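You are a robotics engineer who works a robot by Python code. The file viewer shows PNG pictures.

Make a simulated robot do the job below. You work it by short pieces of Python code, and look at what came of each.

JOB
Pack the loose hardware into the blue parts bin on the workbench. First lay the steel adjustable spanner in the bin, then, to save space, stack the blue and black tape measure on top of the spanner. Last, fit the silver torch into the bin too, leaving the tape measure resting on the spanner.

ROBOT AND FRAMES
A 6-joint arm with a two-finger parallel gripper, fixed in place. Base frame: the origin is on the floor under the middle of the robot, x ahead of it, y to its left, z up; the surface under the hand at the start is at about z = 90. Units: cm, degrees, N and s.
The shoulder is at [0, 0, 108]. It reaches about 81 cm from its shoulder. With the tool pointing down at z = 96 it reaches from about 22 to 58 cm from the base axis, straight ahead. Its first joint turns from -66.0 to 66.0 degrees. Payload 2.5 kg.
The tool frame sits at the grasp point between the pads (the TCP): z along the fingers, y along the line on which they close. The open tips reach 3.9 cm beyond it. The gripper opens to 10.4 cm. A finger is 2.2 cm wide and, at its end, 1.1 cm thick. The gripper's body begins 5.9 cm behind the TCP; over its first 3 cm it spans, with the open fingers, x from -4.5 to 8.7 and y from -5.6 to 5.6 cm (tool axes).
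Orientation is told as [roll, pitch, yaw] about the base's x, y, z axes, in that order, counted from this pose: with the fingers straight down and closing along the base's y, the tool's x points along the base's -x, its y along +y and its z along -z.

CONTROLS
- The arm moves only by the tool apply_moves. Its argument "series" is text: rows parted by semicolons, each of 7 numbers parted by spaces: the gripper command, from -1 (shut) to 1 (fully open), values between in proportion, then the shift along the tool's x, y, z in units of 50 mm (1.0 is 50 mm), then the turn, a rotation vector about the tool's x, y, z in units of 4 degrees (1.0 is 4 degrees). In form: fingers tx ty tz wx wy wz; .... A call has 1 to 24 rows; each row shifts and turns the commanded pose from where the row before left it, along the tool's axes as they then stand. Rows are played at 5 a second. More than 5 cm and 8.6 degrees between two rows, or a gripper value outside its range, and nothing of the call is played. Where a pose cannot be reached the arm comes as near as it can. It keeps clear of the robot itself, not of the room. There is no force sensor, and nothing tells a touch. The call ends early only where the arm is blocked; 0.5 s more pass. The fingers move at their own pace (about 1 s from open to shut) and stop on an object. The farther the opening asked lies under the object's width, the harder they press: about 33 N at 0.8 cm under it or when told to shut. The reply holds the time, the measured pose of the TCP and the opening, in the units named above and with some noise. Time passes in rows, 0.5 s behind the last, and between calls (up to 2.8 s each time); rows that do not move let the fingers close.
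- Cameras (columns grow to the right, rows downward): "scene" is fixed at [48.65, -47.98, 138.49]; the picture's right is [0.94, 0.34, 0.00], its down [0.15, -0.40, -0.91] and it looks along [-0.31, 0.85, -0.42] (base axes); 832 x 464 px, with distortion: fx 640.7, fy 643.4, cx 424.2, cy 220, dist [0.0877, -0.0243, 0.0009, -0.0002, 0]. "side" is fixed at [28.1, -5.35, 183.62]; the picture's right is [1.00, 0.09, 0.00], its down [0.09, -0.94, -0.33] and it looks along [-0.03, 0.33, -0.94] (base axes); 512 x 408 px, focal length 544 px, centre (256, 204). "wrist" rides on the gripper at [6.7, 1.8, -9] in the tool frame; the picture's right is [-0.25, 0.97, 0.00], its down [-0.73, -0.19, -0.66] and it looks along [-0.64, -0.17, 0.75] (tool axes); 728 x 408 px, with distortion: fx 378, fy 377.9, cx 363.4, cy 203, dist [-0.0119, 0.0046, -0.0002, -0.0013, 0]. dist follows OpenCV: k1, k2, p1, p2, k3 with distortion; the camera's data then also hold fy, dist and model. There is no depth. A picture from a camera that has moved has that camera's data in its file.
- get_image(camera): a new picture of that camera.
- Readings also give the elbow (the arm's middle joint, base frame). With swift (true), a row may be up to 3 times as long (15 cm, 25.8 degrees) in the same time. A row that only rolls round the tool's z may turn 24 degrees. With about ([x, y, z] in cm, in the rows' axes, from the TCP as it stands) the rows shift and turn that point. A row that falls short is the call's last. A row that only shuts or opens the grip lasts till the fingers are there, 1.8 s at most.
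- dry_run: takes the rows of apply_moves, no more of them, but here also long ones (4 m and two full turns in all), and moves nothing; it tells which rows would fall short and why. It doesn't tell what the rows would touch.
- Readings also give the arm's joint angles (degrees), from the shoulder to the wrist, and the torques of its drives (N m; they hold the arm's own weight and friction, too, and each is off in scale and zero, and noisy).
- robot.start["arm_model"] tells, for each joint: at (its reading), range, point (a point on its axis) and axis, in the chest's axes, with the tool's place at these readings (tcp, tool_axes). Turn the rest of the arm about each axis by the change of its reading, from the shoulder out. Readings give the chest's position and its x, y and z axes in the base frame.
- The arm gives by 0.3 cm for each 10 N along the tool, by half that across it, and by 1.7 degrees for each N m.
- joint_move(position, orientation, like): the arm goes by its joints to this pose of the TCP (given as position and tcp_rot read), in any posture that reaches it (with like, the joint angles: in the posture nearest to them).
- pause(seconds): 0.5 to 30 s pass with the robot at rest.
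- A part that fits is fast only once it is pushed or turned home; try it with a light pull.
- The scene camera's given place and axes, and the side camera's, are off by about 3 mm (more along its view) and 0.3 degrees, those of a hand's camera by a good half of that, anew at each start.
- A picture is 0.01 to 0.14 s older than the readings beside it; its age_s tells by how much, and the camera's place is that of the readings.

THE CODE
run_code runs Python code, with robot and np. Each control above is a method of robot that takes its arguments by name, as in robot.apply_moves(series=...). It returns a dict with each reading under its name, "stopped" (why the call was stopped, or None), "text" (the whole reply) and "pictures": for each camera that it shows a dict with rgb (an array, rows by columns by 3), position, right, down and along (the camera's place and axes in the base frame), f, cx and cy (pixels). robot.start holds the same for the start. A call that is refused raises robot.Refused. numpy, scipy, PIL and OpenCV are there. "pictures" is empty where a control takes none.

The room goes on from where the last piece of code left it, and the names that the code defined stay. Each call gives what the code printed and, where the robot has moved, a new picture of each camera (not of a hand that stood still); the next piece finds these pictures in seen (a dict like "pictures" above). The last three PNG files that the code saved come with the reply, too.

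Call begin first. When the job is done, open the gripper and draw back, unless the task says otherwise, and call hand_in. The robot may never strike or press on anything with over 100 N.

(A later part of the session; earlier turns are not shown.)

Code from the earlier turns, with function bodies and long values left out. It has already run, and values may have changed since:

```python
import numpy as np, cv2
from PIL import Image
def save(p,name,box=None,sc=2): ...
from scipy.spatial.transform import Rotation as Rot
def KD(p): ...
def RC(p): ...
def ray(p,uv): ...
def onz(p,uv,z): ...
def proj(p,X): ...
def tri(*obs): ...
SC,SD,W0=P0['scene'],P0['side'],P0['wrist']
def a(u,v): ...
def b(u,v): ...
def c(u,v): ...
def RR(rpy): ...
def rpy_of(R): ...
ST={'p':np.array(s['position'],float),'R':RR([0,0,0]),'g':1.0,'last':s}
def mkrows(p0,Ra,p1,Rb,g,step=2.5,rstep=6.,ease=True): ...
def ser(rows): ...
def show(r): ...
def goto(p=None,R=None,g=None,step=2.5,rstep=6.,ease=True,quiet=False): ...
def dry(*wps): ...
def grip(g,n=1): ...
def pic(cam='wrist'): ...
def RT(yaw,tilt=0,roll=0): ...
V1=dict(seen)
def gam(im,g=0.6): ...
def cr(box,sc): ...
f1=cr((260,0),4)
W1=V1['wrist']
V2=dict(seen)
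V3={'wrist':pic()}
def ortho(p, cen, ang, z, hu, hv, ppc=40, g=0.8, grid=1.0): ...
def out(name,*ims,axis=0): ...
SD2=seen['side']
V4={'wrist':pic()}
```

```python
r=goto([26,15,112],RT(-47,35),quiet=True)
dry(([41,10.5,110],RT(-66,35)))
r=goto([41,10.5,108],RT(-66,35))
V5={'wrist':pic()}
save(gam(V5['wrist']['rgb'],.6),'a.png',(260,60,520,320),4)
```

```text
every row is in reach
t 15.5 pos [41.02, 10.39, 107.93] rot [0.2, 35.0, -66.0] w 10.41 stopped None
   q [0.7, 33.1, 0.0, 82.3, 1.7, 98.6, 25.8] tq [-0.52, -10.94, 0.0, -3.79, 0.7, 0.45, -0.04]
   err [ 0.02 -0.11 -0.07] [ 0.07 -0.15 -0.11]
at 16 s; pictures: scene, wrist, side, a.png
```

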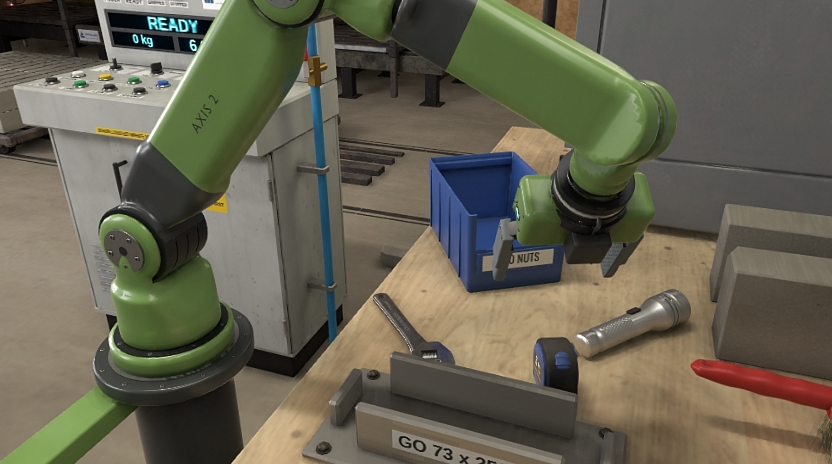

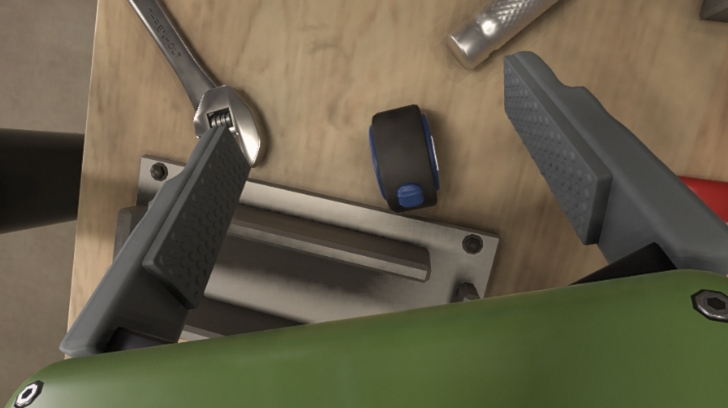

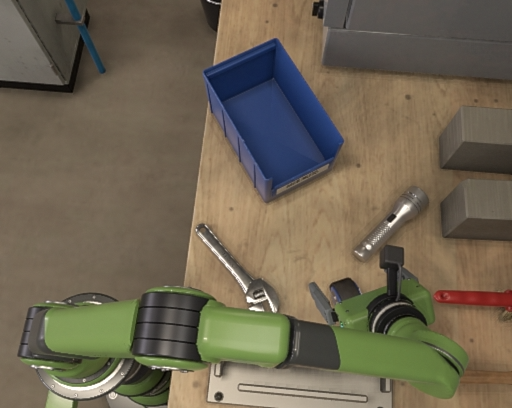

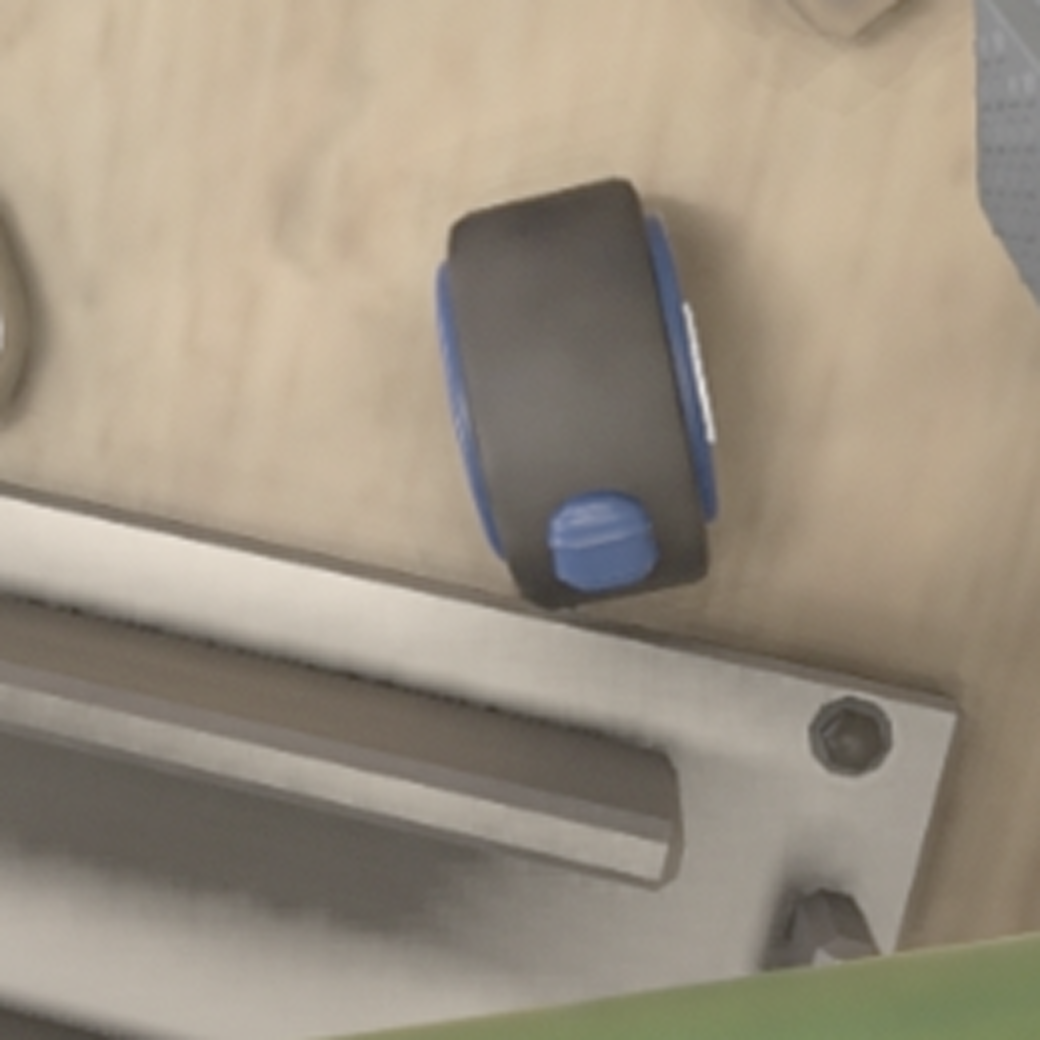

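```python
dry(([36,8.5,110],RT(-20,10)),([33,7.2,106],RT(37,0)))
r=goto([36,8.5,110],RT(-20,10),quiet=True)
r=goto([32,6.8,104],RT(37,-5))
V6={'wrist':pic()}
save(gam(V6['wrist']['rgb'],.6),'a.png',(260,80,480,300),5)
```

```text
every row is in reach
t 21.3 pos [32.15, 6.95, 103.93] rot [-0.1, -5.0, 37.0] w 10.41 stopped None
   q [-11.0, 10.5, 0.0, 119.3, -11.3, 53.4, -42.0] tq [-0.83, -7.0, 0.01, -3.71, -0.06, -0.16, -0.02]
   err [ 0.15  0.15 -0.07] [-0.08 -0.06 -0.01]
at 21 s; pictures: scene, wrist, side, a.png
```

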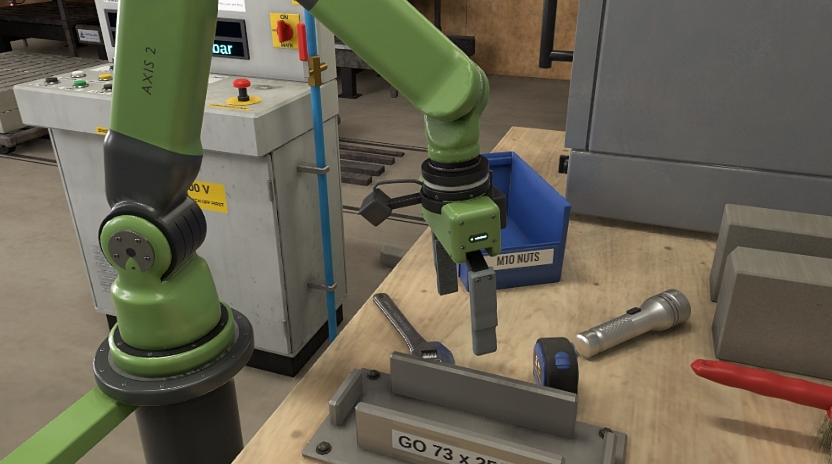

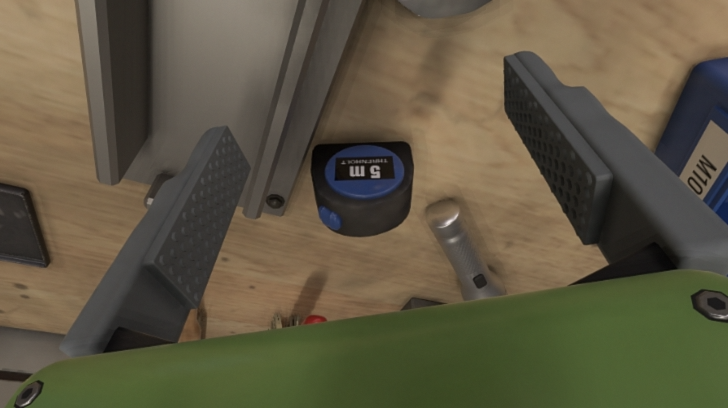

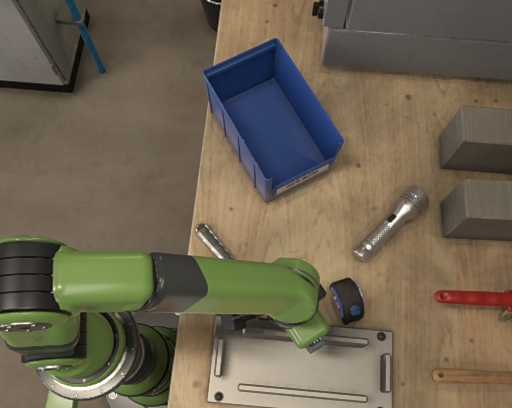

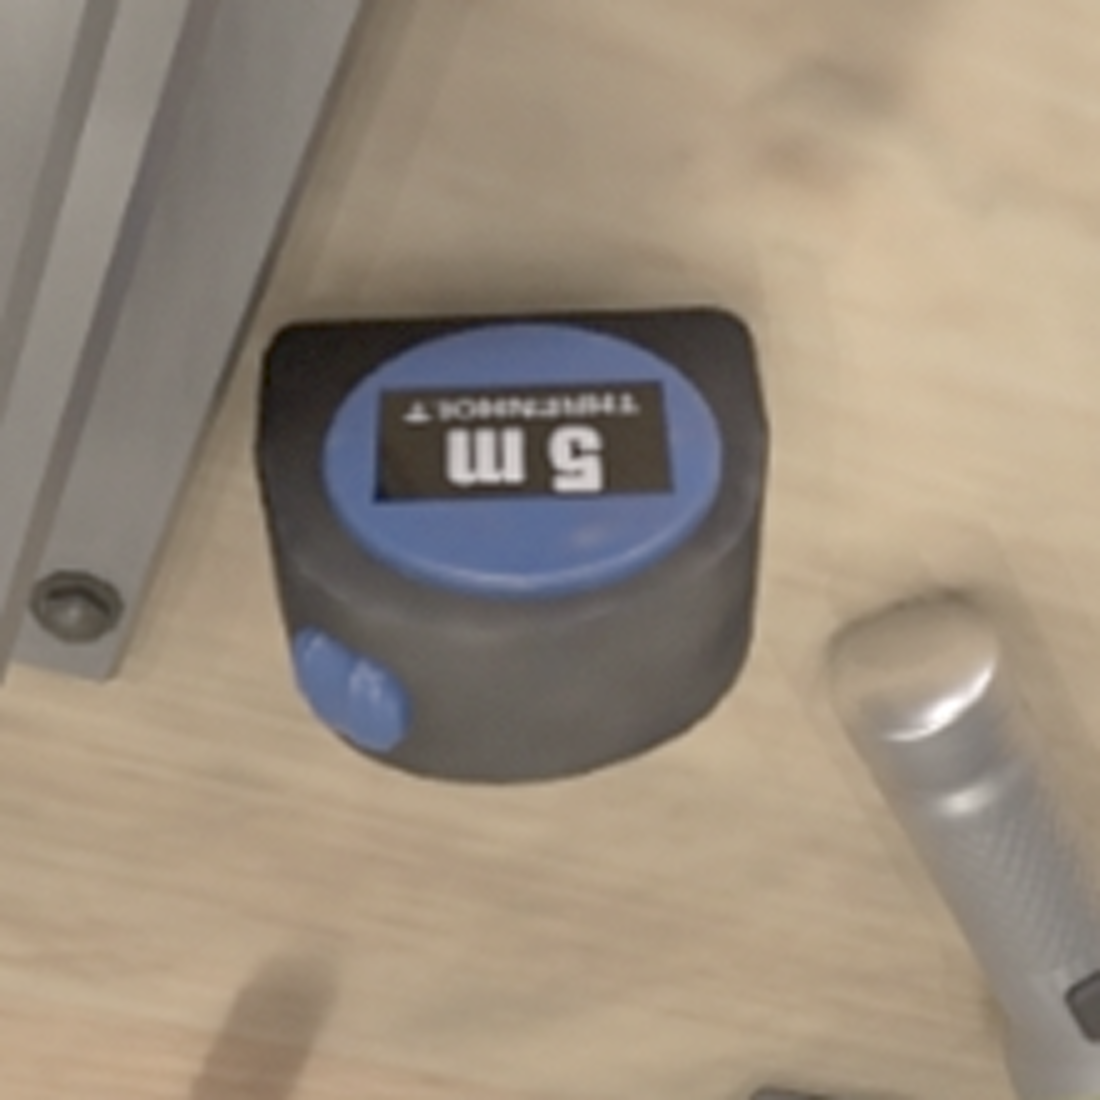

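```python
V6['scene']=seen['scene']
dry(([34,10,112],RT(37,0)),([46.5,23,109],RT(53,30)),([36,20,112],RT(0,0)),([36,20,112],RT(-119,0)),([35,19,103],RT(-119,-15)))
r=goto([34,10,112],RT(37,0),quiet=True)
r=goto([46.5,23,109],RT(53,30))
V7={'wrist':pic()}
out('a.png',*[ortho(p,(47.7,24.3),53,92.1,10,3.6,50) for p in (V7['wrist'],SD,W0)])
```

```text
would fall short: row 2, 3 (row 2: joint 5 at its end (1 is at the shoulder); short by 3.5 cm and 7.0 degrees; another posture of the arm reaches the last pose)
t 25.2 pos [43.93, 20.55, 109.47] rot [-0.9, 23.6, 49.4] w 10.41 stopped None
   q [-28.8, 58.3, 0.0, 25.6, -83.4, 162.9, -97.0] tq [-0.66, -13.13, 0.01, -4.08, -0.24, -0.04, -0.08]
   err [-2.57 -2.45  0.47] [ 4.48 -4.64 -3.19]
at 25 s; pictures: scene, wrist, side, a.png
```

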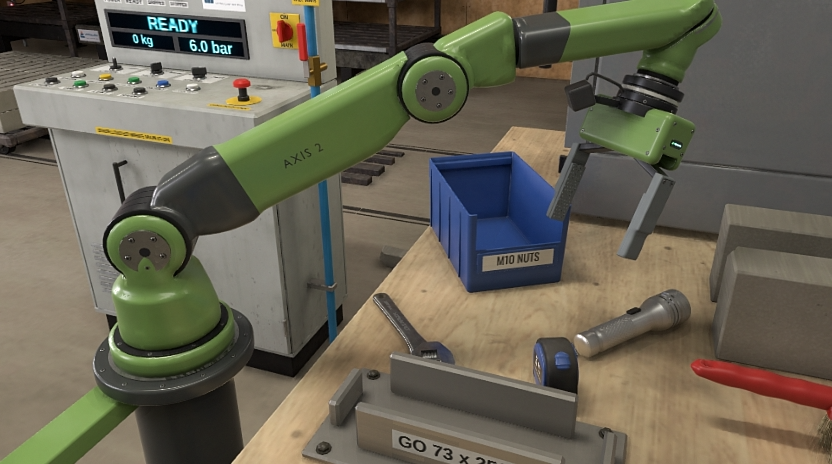

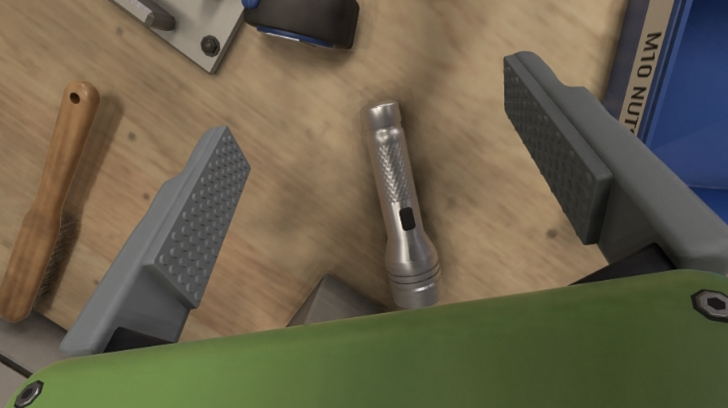

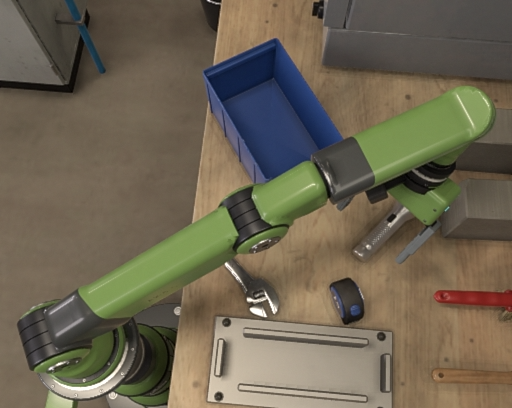

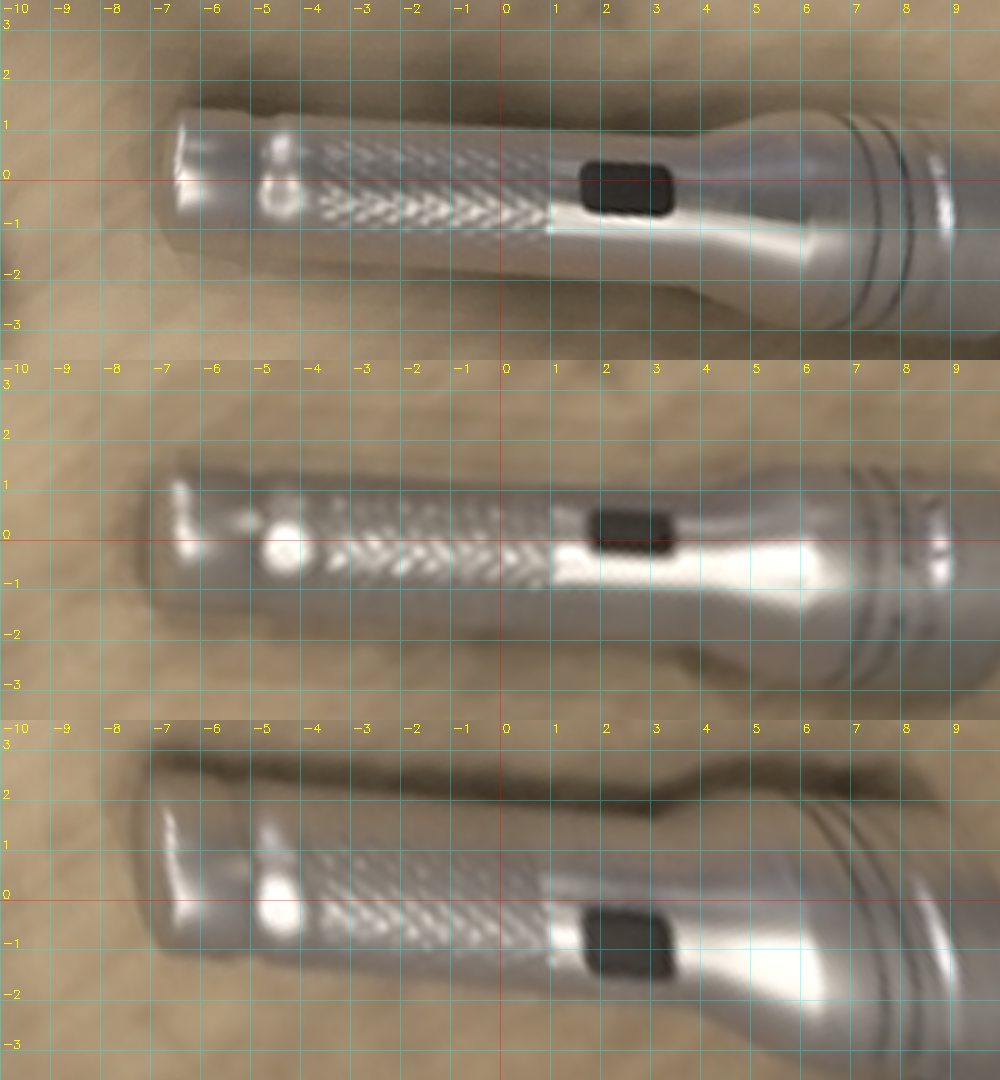

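```python
print(ST['last']['text'])
def resync():
    r=robot.pause(seconds=0.5); show(r)
    ST.update(p=np.array(r['position'],float),R=RR(r['tcp_rot']),last=r)
resync()
_goto=goto
def goto(p=None,R=None,g=None,**k):
    pp=ST['p'] if p is None else np.array(p,float)
    Rr=ST['R'] if R is None else np.array(R,float)
    if Rr.shape==(3,): Rr=RR(Rr)
    rows=mkrows(ST['p'],ST['R'],pp,Rr,ST['g'],400,720,False)
    t=robot.dry_run(series=ser(rows))['text']
    if 'every row is in reach' not in t: raise RuntimeError(t)
    return _goto(pp,Rr,g,**k)
r=goto(ST['p']+np.array([-2.5,-2,0.5]),RT(48,18))
```

```text
clock: 25.2
position: [43.93, 20.55, 109.47]
tcp_rot: [-0.9, 23.6, 49.4]
grip_width: 10.41
joint angles: [-28.8, 58.3, 0.0, 25.6, -83.4, 162.9, -97.0]
joint torques: [-0.66, -13.13, 0.01, -4.08, -0.24, -0.04, -0.08]
elbow: [25.71, 14.06, 122.85]
out of reach, approached as far as the arm can: row 9 (row 9: joint 5 at its end (1 is at the shoulder); short by 1.7 cm and 3.0 degrees)
joints allow a turn about the tool's z of: [270.0, -80.0]
chest position: [-0.07, -0.04, 107.99]
chest axes: [[1.0, 0.0, 0.0], [0.0, 1.0, 0.0], [0.0, 0.0, 1.0]]
t 25.7 pos [43.93, 20.52, 109.46] rot [-0.9, 23.7, 49.4] w 10.41 stopped None
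   q [-28.8, 58.2, 0.0, 25.7, -83.3, 162.7, -96.9] tq [-0.34, -13.9, 0.05, -3.77, -0.15, -0.14, -0.03]
t 27.1 pos [41.31, 18.25, 110.01] rot [0.1, 17.9, 48.1] w 10.41 stopped None
   q [-26.8, 41.7, 0.0, 56.1, -48.8, 122.7, -63.8] tq [-0.43, -12.06, -0.02, -4.26, -0.16, 0.16, -0.08]
   err [-0.12 -0.27  0.05] [0.14 0.   0.07]
at 27 s; pictures: scene, wrist, side
```

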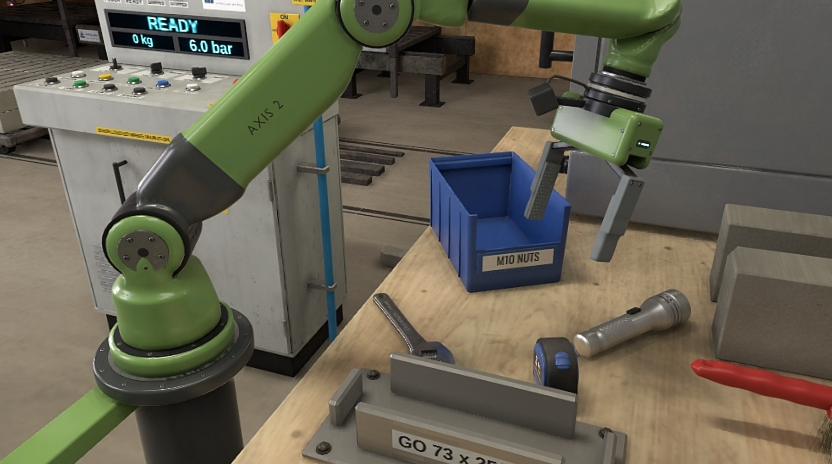

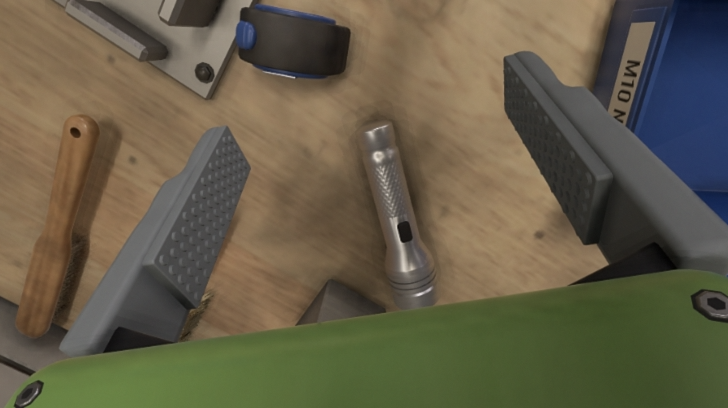

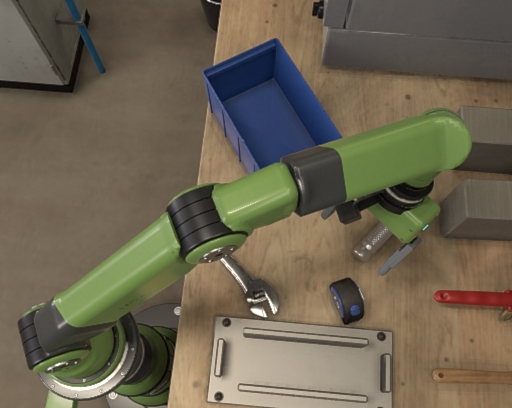

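```python
V8={'wrist':seen['wrist']}
r=goto([36,17,112],RT(0,0),quiet=True)
r=goto([34,17,112],RT(-77.3,0))
def plane_img(p,O,eu,ev,hu,hv,ppc=40,g=.8,grid=1.):
    W,H=int(2*hu*ppc),int(2*hv*ppc)
    U,Vv=np.meshgrid((np.arange(W)+.5)/ppc-hu,hv-(np.arange(H)+.5)/ppc)
    X=np.array(O)+U[...,None]*np.array(eu)+Vv[...,None]*np.array(ev)
    cc=(X-np.array(p['position']))@RC(p).T
    K,D=KD(p);x=cc[...,0]/cc[...,2];y=cc[...,1]/cc[...,2];r2=x*x+y*y
    k=1+D[0]*r2+D[1]*r2*r2
    xd=x*k+2*D[2]*x*y+D[3]*(r2+2*x*x);yd=y*k+D[2]*(r2+2*y*y)+2*D[3]*x*y
    im=gam(cv2.remap(np.ascontiguousarray(p['rgb']),(K[0,0]*xd+K[0,2]).astype(np.float32),(K[1,1]*yd+K[1,2]).astype(np.float32),cv2.INTER_CUBIC),g)
    ov=im.copy()
    us=np.arange(-np.floor(hu/grid),np.floor(hu/grid)+1)*grid; vs=np.arange(-np.floor(hv/grid),np.floor(hv/grid)+1)*grid
    for u in us: xx=int((u+hu)*ppc);cv2.line(ov,(xx,0),(xx,H),(255,0,0) if u==0 else (0,255,255),1)
    for v in vs: yy=int((hv-v)*ppc);cv2.line(ov,(0,yy),(W,yy),(255,0,0) if v==0 else (0,255,255),1)
    im=cv2.addWeighted(ov,.3,im,.7,0)
    for u in us: cv2.putText(im,'%g'%u,(int((u+hu)*ppc)+2,12),0,.4,(255,255,0),1)
    for v in vs: cv2.putText(im,'%g'%v,(2,int((hv-v)*ppc)-2),0,.4,(255,255,0),1)
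    return im
Rm=RR(r['tcp_rot']);pm=np.array(r['position'])
i1=plane_img(pic('scene'),pm-5*Rm[:,2],Rm[:,1],-Rm[:,2],9,11,45)
out('a.png',i1)
r=goto([34,17,112],RT(12.7,0))
Rm=RR(r['tcp_rot']);pm=np.array(r['position'])
i2=plane_img(pic('scene'),pm-5*Rm[:,2],-Rm[:,0],-Rm[:,2],11,11,45)
out('b.png',i2)
```

```text
t 33.5 pos [33.97, 16.75, 112.12] rot [0.1, 0.2, -77.3] w 10.41 stopped None
   q [-26.2, 15.5, 0.0, 93.3, -24.2, 84.4, 79.0] tq [-0.86, -8.18, 0.04, -4.18, 0.06, 0.0, -0.02]
   err [-0.03 -0.25  0.12] [ 0.22 -0.05 -0.  ]
t 37.5 pos [33.89, 16.75, 112.34] rot [0.2, 0.2, 12.8] w 10.41 stopped None
   q [-26.3, 15.6, 0.0, 93.0, -24.4, 85.0, -11.2] tq [-0.26, -8.13, 0.0, -4.57, -0.02, -0.07, -0.07]
   err [-0.11 -0.25  0.34] [0.15 0.24 0.1 ]
at 37 s; pictures: scene, wrist, side, a.png, b.png
```

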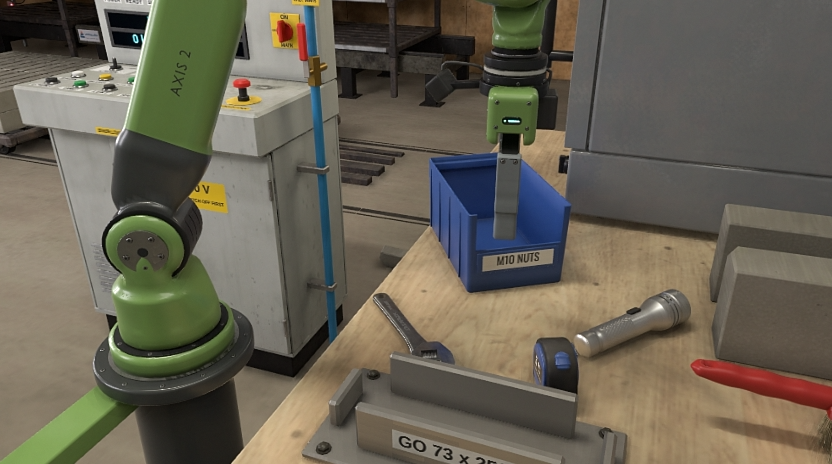

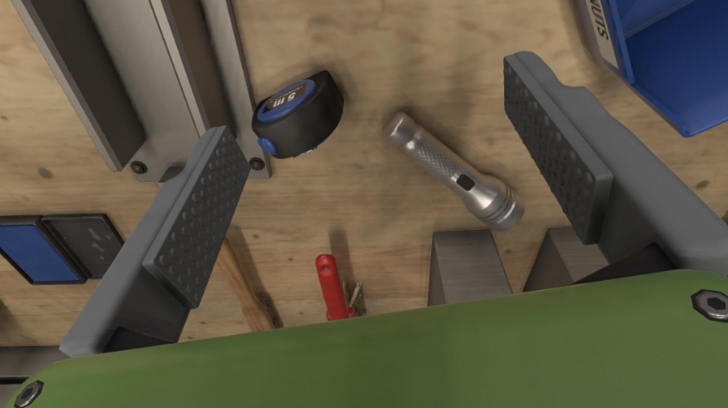

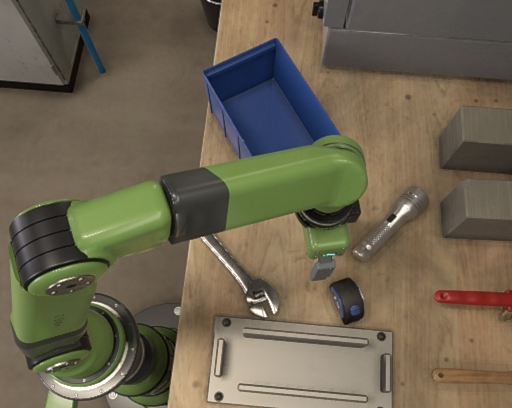

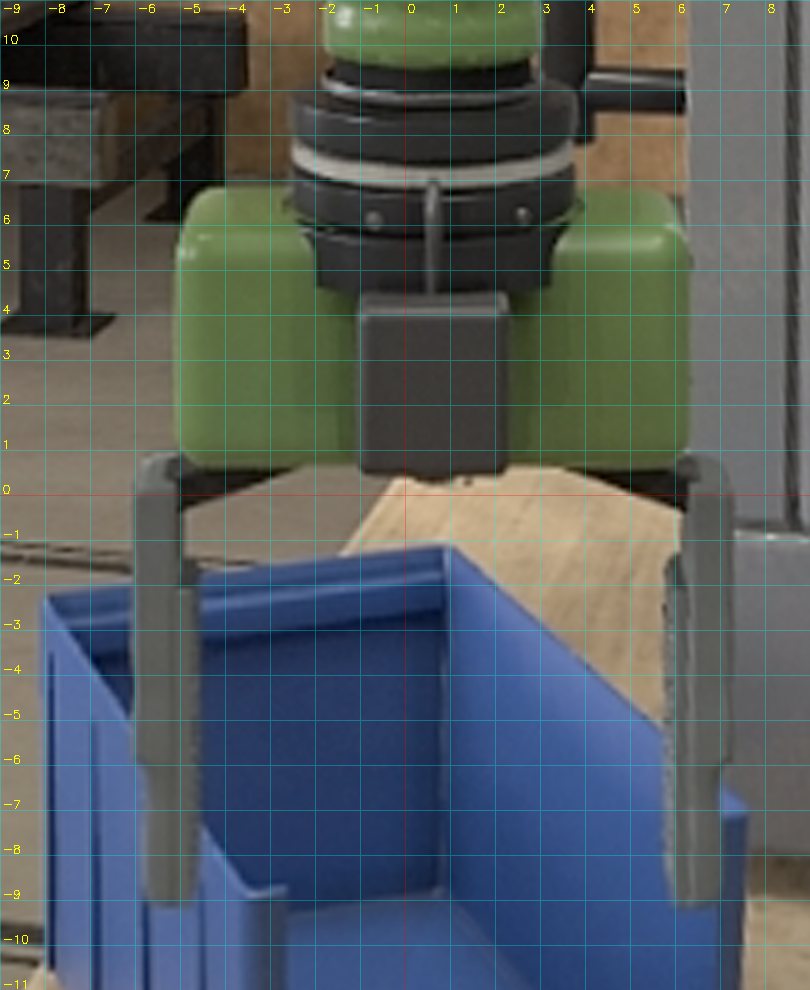

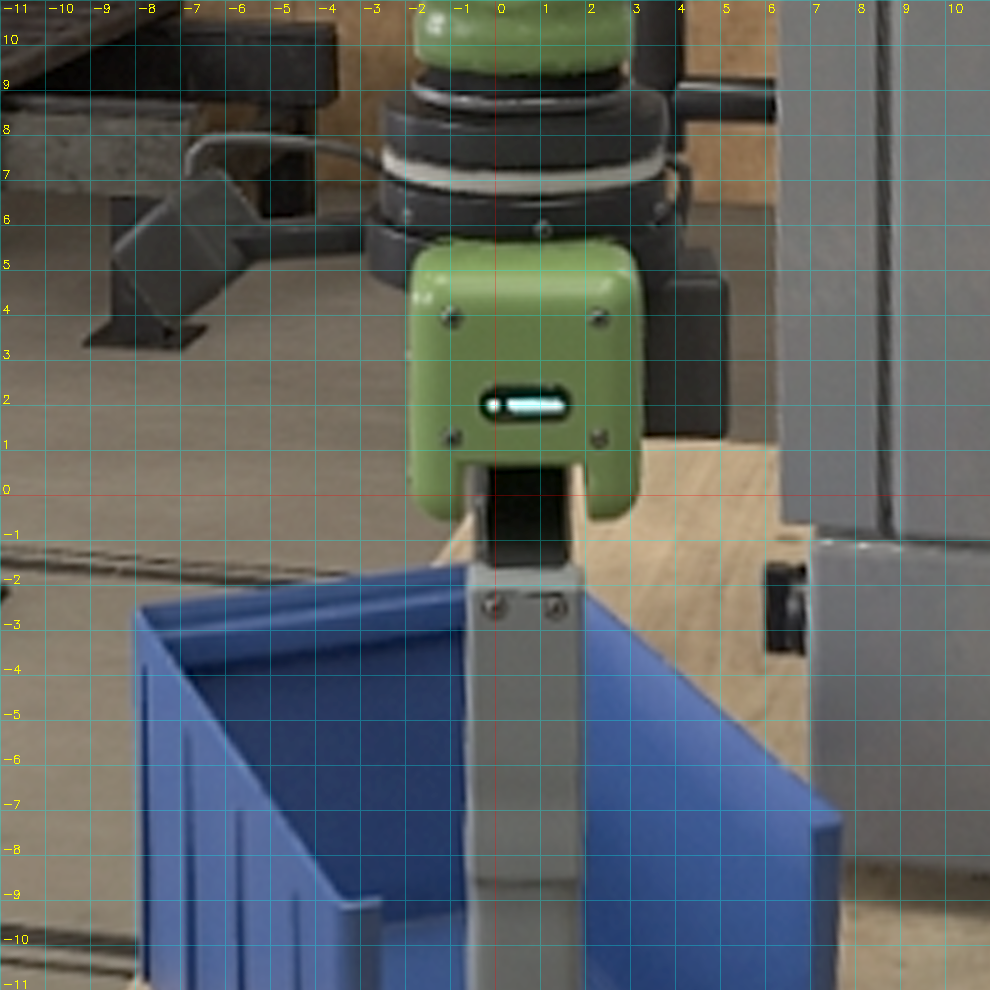

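```python
V9={'wrist':seen['wrist']}
Ws=dict(W0=W0,V1=V1['wrist'],V2=V2['wrist'],V3=V3['wrist'],V4=V4['wrist'],V5=V5['wrist'],V6=V6['wrist'],V7=V7['wrist'],V8=V8['wrist'],V9=V9['wrist'],SD=SD2,SC=SC)
LM=dict(k1=((20.45,26.7),90.0,['V1','V2','V4','SD','SC']),k2=((43.1,37.25),90.0,['V1','V2','V7','V8','SD','SC']),b1=((21.8,6.2),90.8,['W0','V3','V4','V5','SD','SC']),b2=((47.6,6.2),90.8,['V5','V6','V7','V8','V9','SD']))
rows=[]
for n,(cxy,z,vs) in LM.items():
    ims=[]
    for v in vs:
        im=ortho(Ws[v],cxy,0,z,2,2,55,1.0); cv2.putText(im,v,(5,210),0,.6,(255,255,255),2); ims.append(im)
    while len(ims)<6: ims.append(np.zeros_like(ims[0]))
    rows.append(np.concatenate(ims,1))
out('a.png',*rows)
```

```text
at 37 s; pictures: a.png
```

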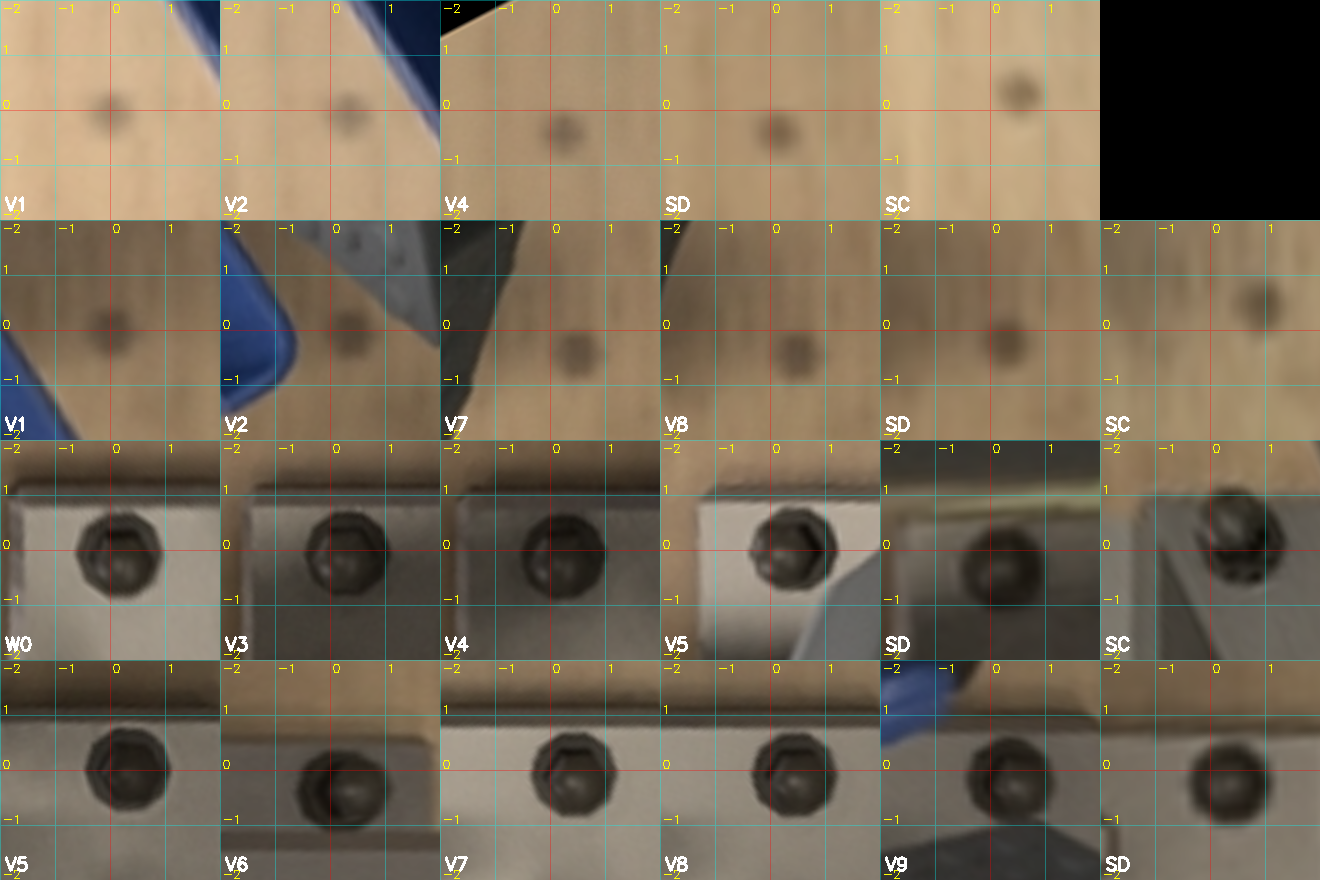

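```python
from scipy.optimize import least_squares
import itertools
PPC=10;CEN=(40,20);HU=30;HV=42
def woodmaps(p):
    im=ortho(p,CEN,0,90.0,HU,HV,PPC,1.0,0).astype(np.float32)
    R_,G_,B_=im[...,0],im[...,1],im[...,2]
    m=(R_>60)&(R_/(G_+1)>1.10)&(R_/(G_+1)<1.36)&(R_/(B_+1)>1.36)&(R_/(B_+1)<2.1)
    m=cv2.morphologyEx(m.astype(np.uint8),cv2.MORPH_CLOSE,np.ones((3,3)))
    m[:,:int((14.5-CEN[0]+HU)*PPC)]=0
    m=cv2.erode(m,np.ones((7,7)))
    L=np.log(im.mean(2)+5)
    hp=cv2.GaussianBlur(L,(0,0),1.5)-cv2.GaussianBlur(L*m,(0,0),6)/(cv2.GaussianBlur(m.astype(np.float32),(0,0),6)+1e-4)
    return (hp*m).astype(np.float32),m
def px2w(x,y): return np.array([CEN[0]-HU+(x+.5)/PPC,CEN[1]+HV-(y+.5)/PPC,90.])
def matchall(Ws):
    MP={k:woodmaps(p) for k,p in Ws.items()};M=[];h=18;sr=11
    for ka,kb in itertools.combinations(Ws,2):
        (A,ma),(B,mb)=MP[ka],MP[kb];n=0
        for y in range(h+sr,A.shape[0]-h-sr,18):
            for x in range(h+sr,A.shape[1]-h-sr,18):
                if ma[y-h:y+h+1,x-h:x+h+1].mean()<.97 or mb[y-h:y+h+1,x-h:x+h+1].mean()<.97: continue
                c_=cv2.matchTemplate(B[y-h-sr:y+h+sr+1,x-h-sr:x+h+sr+1],A[y-h:y+h+1,x-h:x+h+1],cv2.TM_CCOEFF_NORMED)
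                _,mx,_,(i,j)=cv2.minMaxLoc(c_)
                if mx<.8 or min(i,j)<1 or max(i,j)>2*sr-1: continue
                cx_=c_[j,i-1]-2*mx+c_[j,i+1];cy_=c_[j-1,i]-2*mx+c_[j+1,i]
                if cy_>-0.012: continue
                dx=i-sr-.5*(c_[j,i+1]-c_[j,i-1])/cx_;dy=j-sr-.5*(c_[j+1,i]-c_[j-1,i])/cy_
                M.append((ka,kb,px2w(x,y),px2w(x+dx,y+dy)));n+=1
    return M
M=matchall(Ws);print(len(M))
from collections import Counter; print(Counter((m[0],m[1]) for m in M))
def corr(p,x):
    q=dict(p);Rc=RC(p);q['position']=np.array(p['position'])+Rc.T@x[:3]
    Rn=Rot.from_rotvec(np.radians(x[3:6])).as_matrix()@Rc
    q['right'],q['down'],q['along']=Rn;return q
def solve(Ws,M):
    names=list(Ws);wn=[k for k in names if k not in('SD','SC')]
    ia=np.array([names.index(m[0]) for m in M]);ib=np.array([names.index(m[1]) for m in M])
    da=np.array([RC(Ws[m[0]])@(m[2]-Ws[m[0]]['position']) for m in M]);db=np.array([RC(Ws[m[1]])@(m[3]-Ws[m[1]]['position']) for m in M])
    def cams(x):
        o=[]
        for k in names:
            if k=='SD': d=x[6:12]
            elif k=='SC': d=x[12:18]
            else: d=x[0:6]+x[19+6*wn.index(k):25+6*wn.index(k)]
            o.append(corr(Ws[k],d))
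        return o
    sig=np.r_[[.17]*3,[.17]*3,[.3,.3,.5],[.3]*3,[.3,.3,.5],[.3]*3,.5,np.tile([.05]*3+[.08]*3,len(wn))]
    def res(x):
        cs=cams(x);Ps=np.array([c_['position'] for c_ in cs]);Rs=np.array([RC(c_) for c_ in cs])
        def hit(i,d):
            w=np.einsum('nij,ni->nj',Rs[i],d);return Ps[i]+w*((90+x[18]-Ps[i][:,2])/w[:,2])[:,None]
        e=(hit(ia,da)-hit(ib,db))[:,:2].ravel()/.12
        e=np.sign(e)*np.sqrt(np.log1p(e*e))
        return np.r_[e,x/sig]
    so=least_squares(res,np.zeros(len(sig)));x=so.x
    print('rms',np.median(abs(res(x)[:2*len(M)]))*.12,'before',np.median(abs(res(0*x)[:2*len(M)]))*.12)
    print('wrist',x[:6].round(2),'side',x[6:12].round(2),'scene',x[12:18].round(2),'dz',x[18].round(2))
    print(x[19:].reshape(-1,6).round(2))
    return x,dict(zip(names,cams(x)))
XC,WC=solve(Ws,M)
```

```text
1757
Counter({('SD', 'SC'): 172, ('W0', 'SD'): 109, ('W0', 'V9'): 91, ('W0', 'V6'): 82, ('W0', 'V8'): 79, ('V8', 'SD'): 79, ('W0', 'V7'): 74, ('W0', 'SC'): 74, ('V7', 'V8'): 74, ('V7', 'SD'): 74, ('V6', 'V9'): 73, ('V6', 'SD'): 71, ('V9', 'SD'): 70, ('V7', 'V9'): 48, ('V6', 'V8'): 47, ('V9', 'SC'): 46, ('V8', 'V9'): 44, ('V8', 'SC'): 40, ('V6', 'V7'): 39, ('V7', 'SC'): 34, ('W0', 'V5'): 32, ('V6', 'SC'): 29, ('V2', 'SD'): 24, ('V5', 'SC'): 22, ('V4', 'SC'): 19, ('V2', 'SC'): 18, ('V5', 'V9'): 18, ('V4', 'V5'): 17, ('V3', 'V4'): 15, ('V5', 'V6'): 15, ('W0', 'V4'): 13, ('V1', 'SD'): 13, ('V3', 'V5'): 13, ('V5', 'V8'): 13, ('V5', 'SD'): 13, ('W0', 'V3'): 11, ('V3', 'SC'): 11, ('V5', 'V7'): 11, ('V1', 'V2'): 9, ('V1', 'SC'): 7, ('V3', 'SD'): 5, ('V1', 'V4'): 3, ('V2', 'V4'): 3, ('V4', 'SD'): 3})
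rms 0.012542425498237657 before 0.15189742185439395
wrist [ 0.11  0.04 -0.15  0.17 -0.03  0.06] side [ 0.01  0.01  0.15 -0.02 -0.13 -0.07] scene [-0.11  0.08  0.32  0.23  0.18  0.12] dz -0.2
[[-0.02  0.01 -0.02  0.01 -0.14  0.1 ]
 [ 0.06  0.03 -0.01  0.06 -0.12  0.02]
 [-0.04 -0.    0.06  0.02  0.1   0.04]
 [-0.01 -0.02  0.01 -0.02  0.02 -0.01]
 [ 0.01 -0.04  0.   -0.05 -0.02  0.01]
 [ 0.02  0.03  0.04  0.05  0.03 -0.01]
 [ 0.03  0.02  0.02  0.04 -0.03 -0.06]
 [-0.06  0.02 -0.02  0.01  0.07 -0.01]
 [-0.03 -0.   -0.04 -0.03  0.08 -0.02]
 [ 0.04 -0.04 -0.05 -0.04  0.02 -0.05]]
at 37 s; pictures: none, as the robot has not moved
```

```python
def cw(p): return corr(p,XC[:6])
def csd(p): return corr(p,XC[6:12])
def csc(p): return corr(p,XC[12:18])
W1=WC['V1'];SDc=WC['SD'];SCc=WC['SC'];W0c=WC['W0']
print('nr_in',tri((W1,f1(1043,1147)),(SCc,a(674,262))),'nl_in',tri((W1,f1(402,1246)),(SCc,a(410,284)),(W0c,c(820,223))))
print('front wall top',tri((W1,f1(975,1058)),(SCc,a(660,367))),tri((W1,f1(437,1147)),(SCc,a(410,391))))
print('fl top',tri((W1,f1(88,102)),(SCc,a(270,117))))
print('far right top',tri((SCc,a(519,95)),(SDc,b(427,73))))
print('far right floor',tri((SCc,a(502,289)),(SDc,b(413,233)),(W1,f1(779,133))))
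print('near left bottom',tri((SCc,a(390,516)),(SDc,b(388,731)),(W0c,c(793,80))))
BC=(26.5,41.25);BA=-57
out('a.png',*[np.concatenate([ortho(WC[k],BC,BA,z,13,9,35,.6) for z in (102.3,90.2)],1) for k in ('V1','V2')])
out('b.png',*[np.concatenate([ortho(WC[k],BC,BA,z,13,9,35,.6) for z in (102.3,90.2)],1) for k in ('SD','SC')])
```

```text
nr_in (array([ 38.37,  34.94, 102.1 ]), [0.01, 0.01]) nl_in (array([ 27.77,  28.09, 102.24]), [0.02, 0.01, 0.02])
front wall top (array([38.22, 35.06, 96.61]), [0.02, 0.02]) (array([27.82, 28.25, 96.78]), [0.09, 0.09])
fl top (array([ 14.18,  46.89, 102.12]), [0.09, 0.09])
far right top (array([ 26.45,  54.8 , 102.26]), [0.03, 0.03])
far right floor (array([26.27, 54.12, 90.44]), [0.01, 0.01, 0.02])
near left bottom (array([27.12, 28.19, 89.89]), [0.09, 0.1, 0.15])
at 37 s; pictures: a.png, b.png
```

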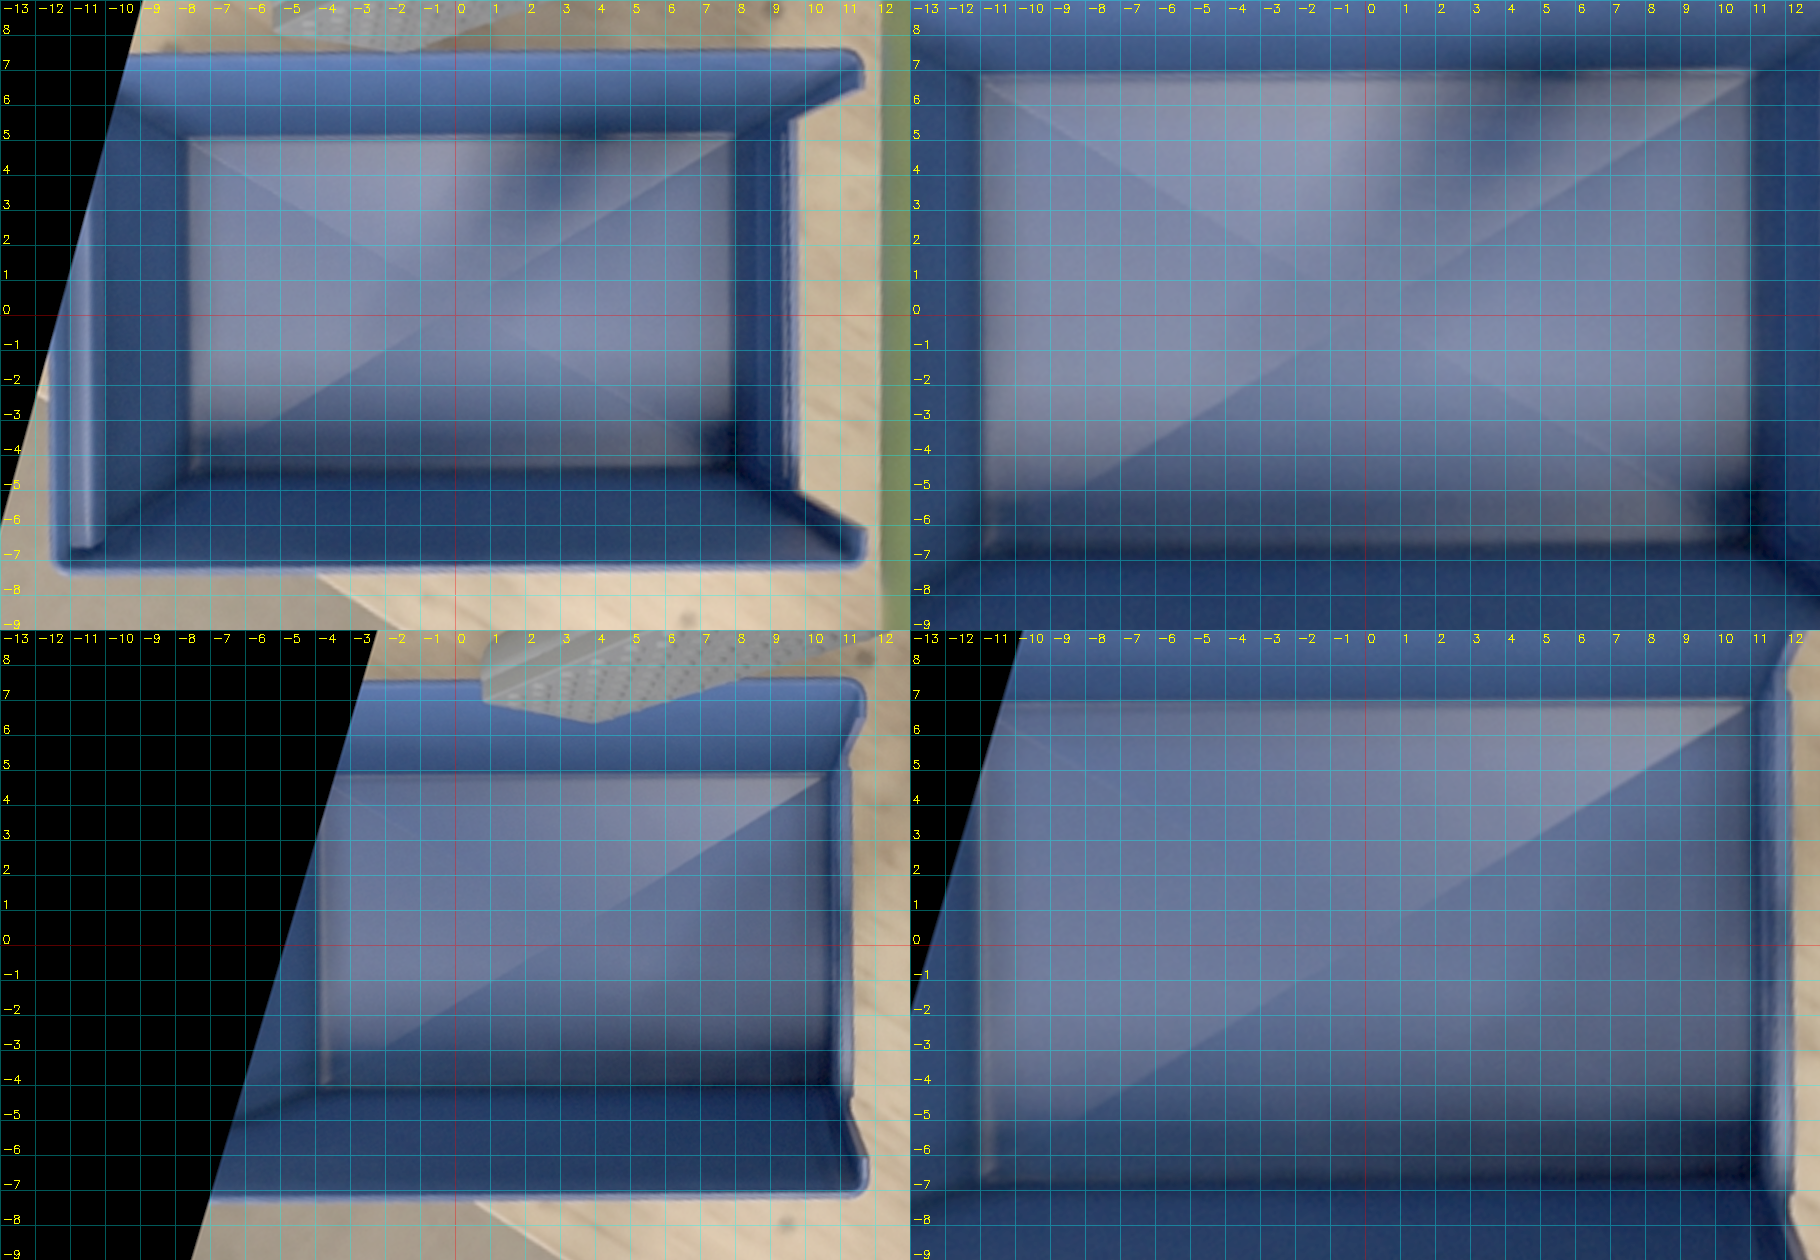

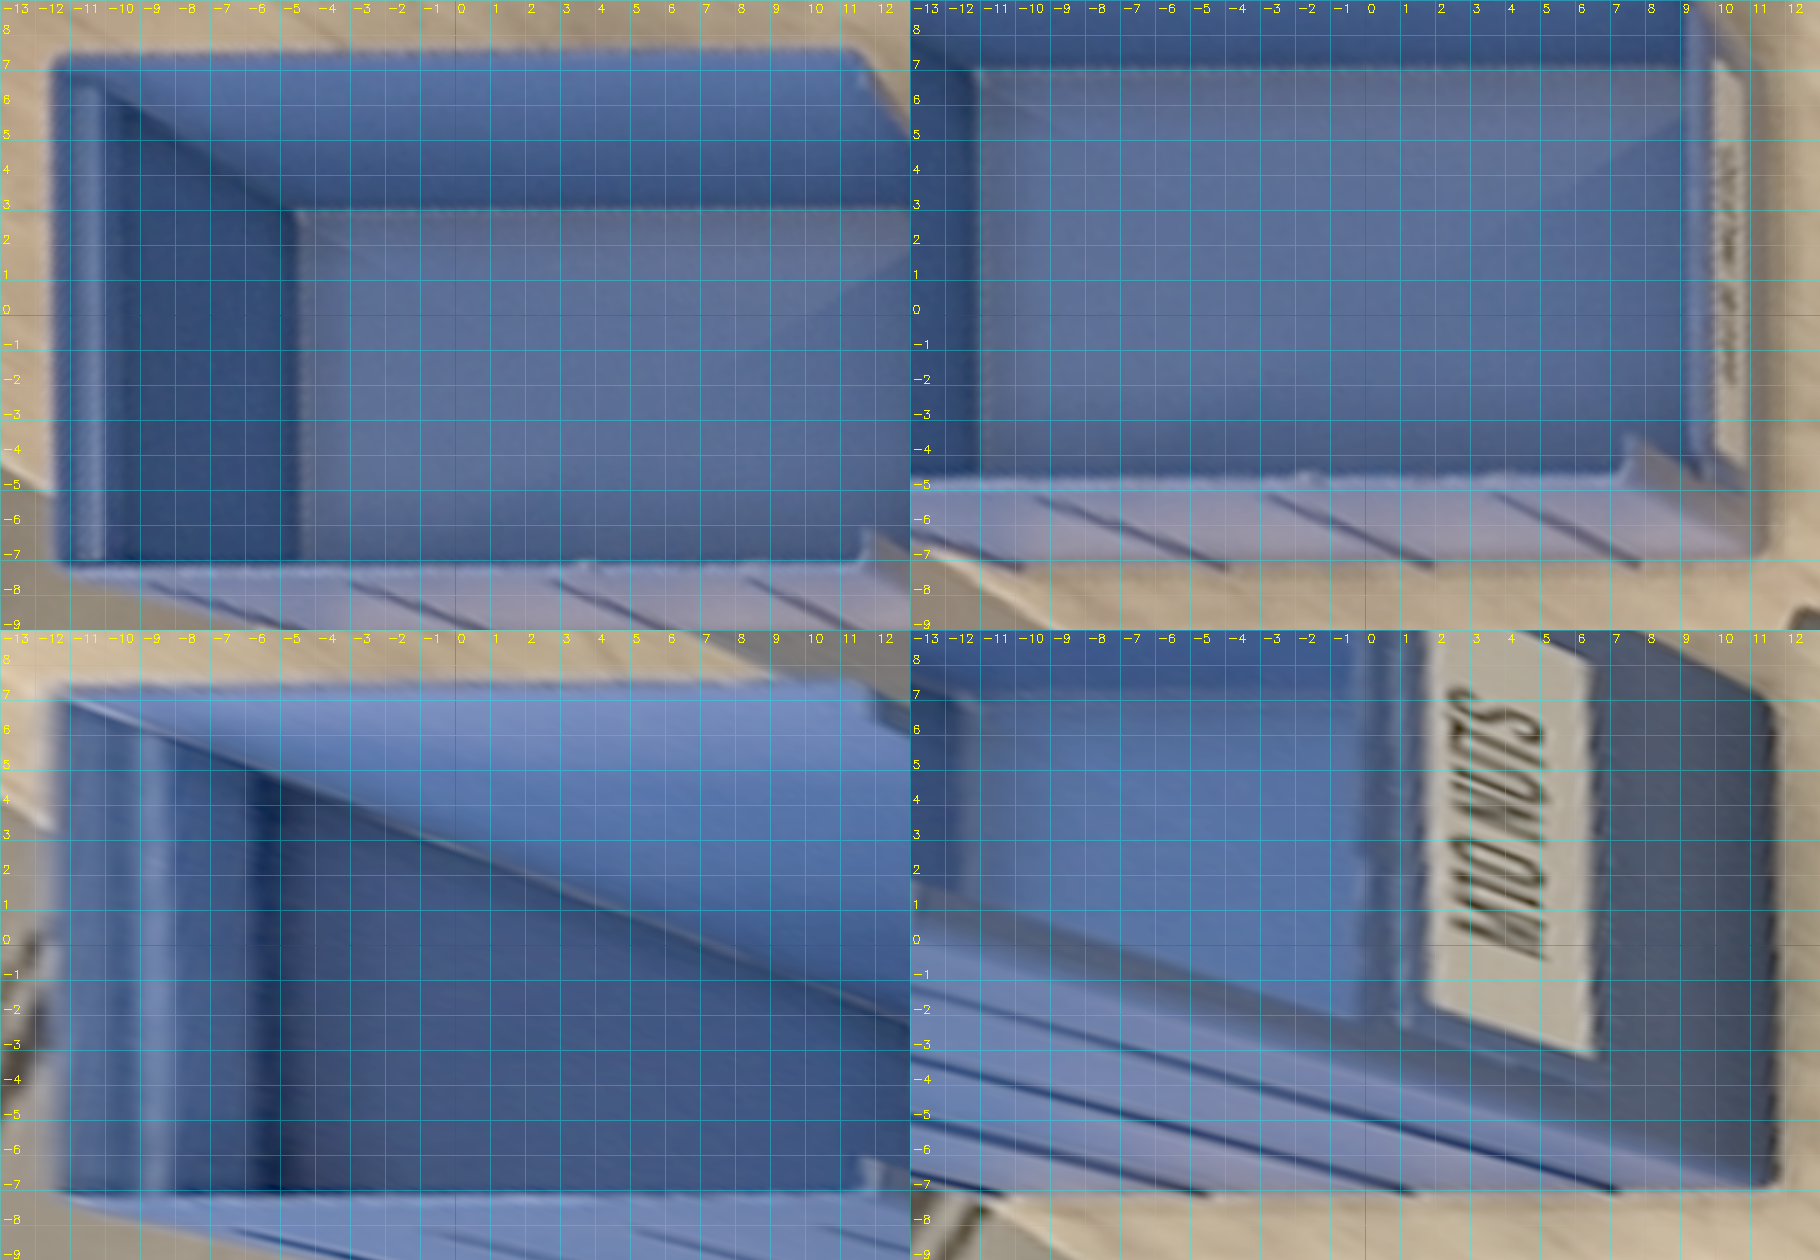

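```python
BC=np.array([26.66,41.27]);BA=-56.6
ES=np.array([np.cos(np.radians(BA)),np.sin(np.radians(BA)),0]);EW=np.array([-ES[1],ES[0],0]);EZ=np.array([0,0,1.])
def B(s_,w,z): return np.array([BC[0],BC[1],0])+s_*ES+w*EW+z*EZ
def toB(p): d=np.array(p)-np.array([BC[0],BC[1],0]); return np.array([d@ES,d@EW,d[2]]).round(2)
resync()
r=goto([36,17,112],RT(-119,0),quiet=True)
r=goto([35,18,103],RT(-119,-10))
V10={'wrist':pic()}
save(gam(V10['wrist']['rgb'],.7),'a.png',(240,40,540,260),4)
```

```text
t 38.0 pos [33.91, 16.75, 112.34] rot [0.1, 0.2, 12.6] w 10.41 stopped None
   q [-26.3, 15.6, 0.0, 93.0, -24.4, 85.0, -11.1] tq [-0.37, -8.08, 0.1, -4.48, 0.01, 0.0, -0.02]
t 45.4 pos [35.18, 18.02, 102.79] rot [0.1, -9.7, -119.0] w 10.41 stopped None
   q [-29.8, 28.7, 0.0, 94.0, -27.4, 77.5, 129.6] tq [-0.17, -10.21, 0.04, -3.73, 0.0, 0.06, -0.08]
   err [ 0.18  0.02 -0.21] [ 0.21 -0.23  0.02]
at 45 s; pictures: scene, wrist, side, a.png
```

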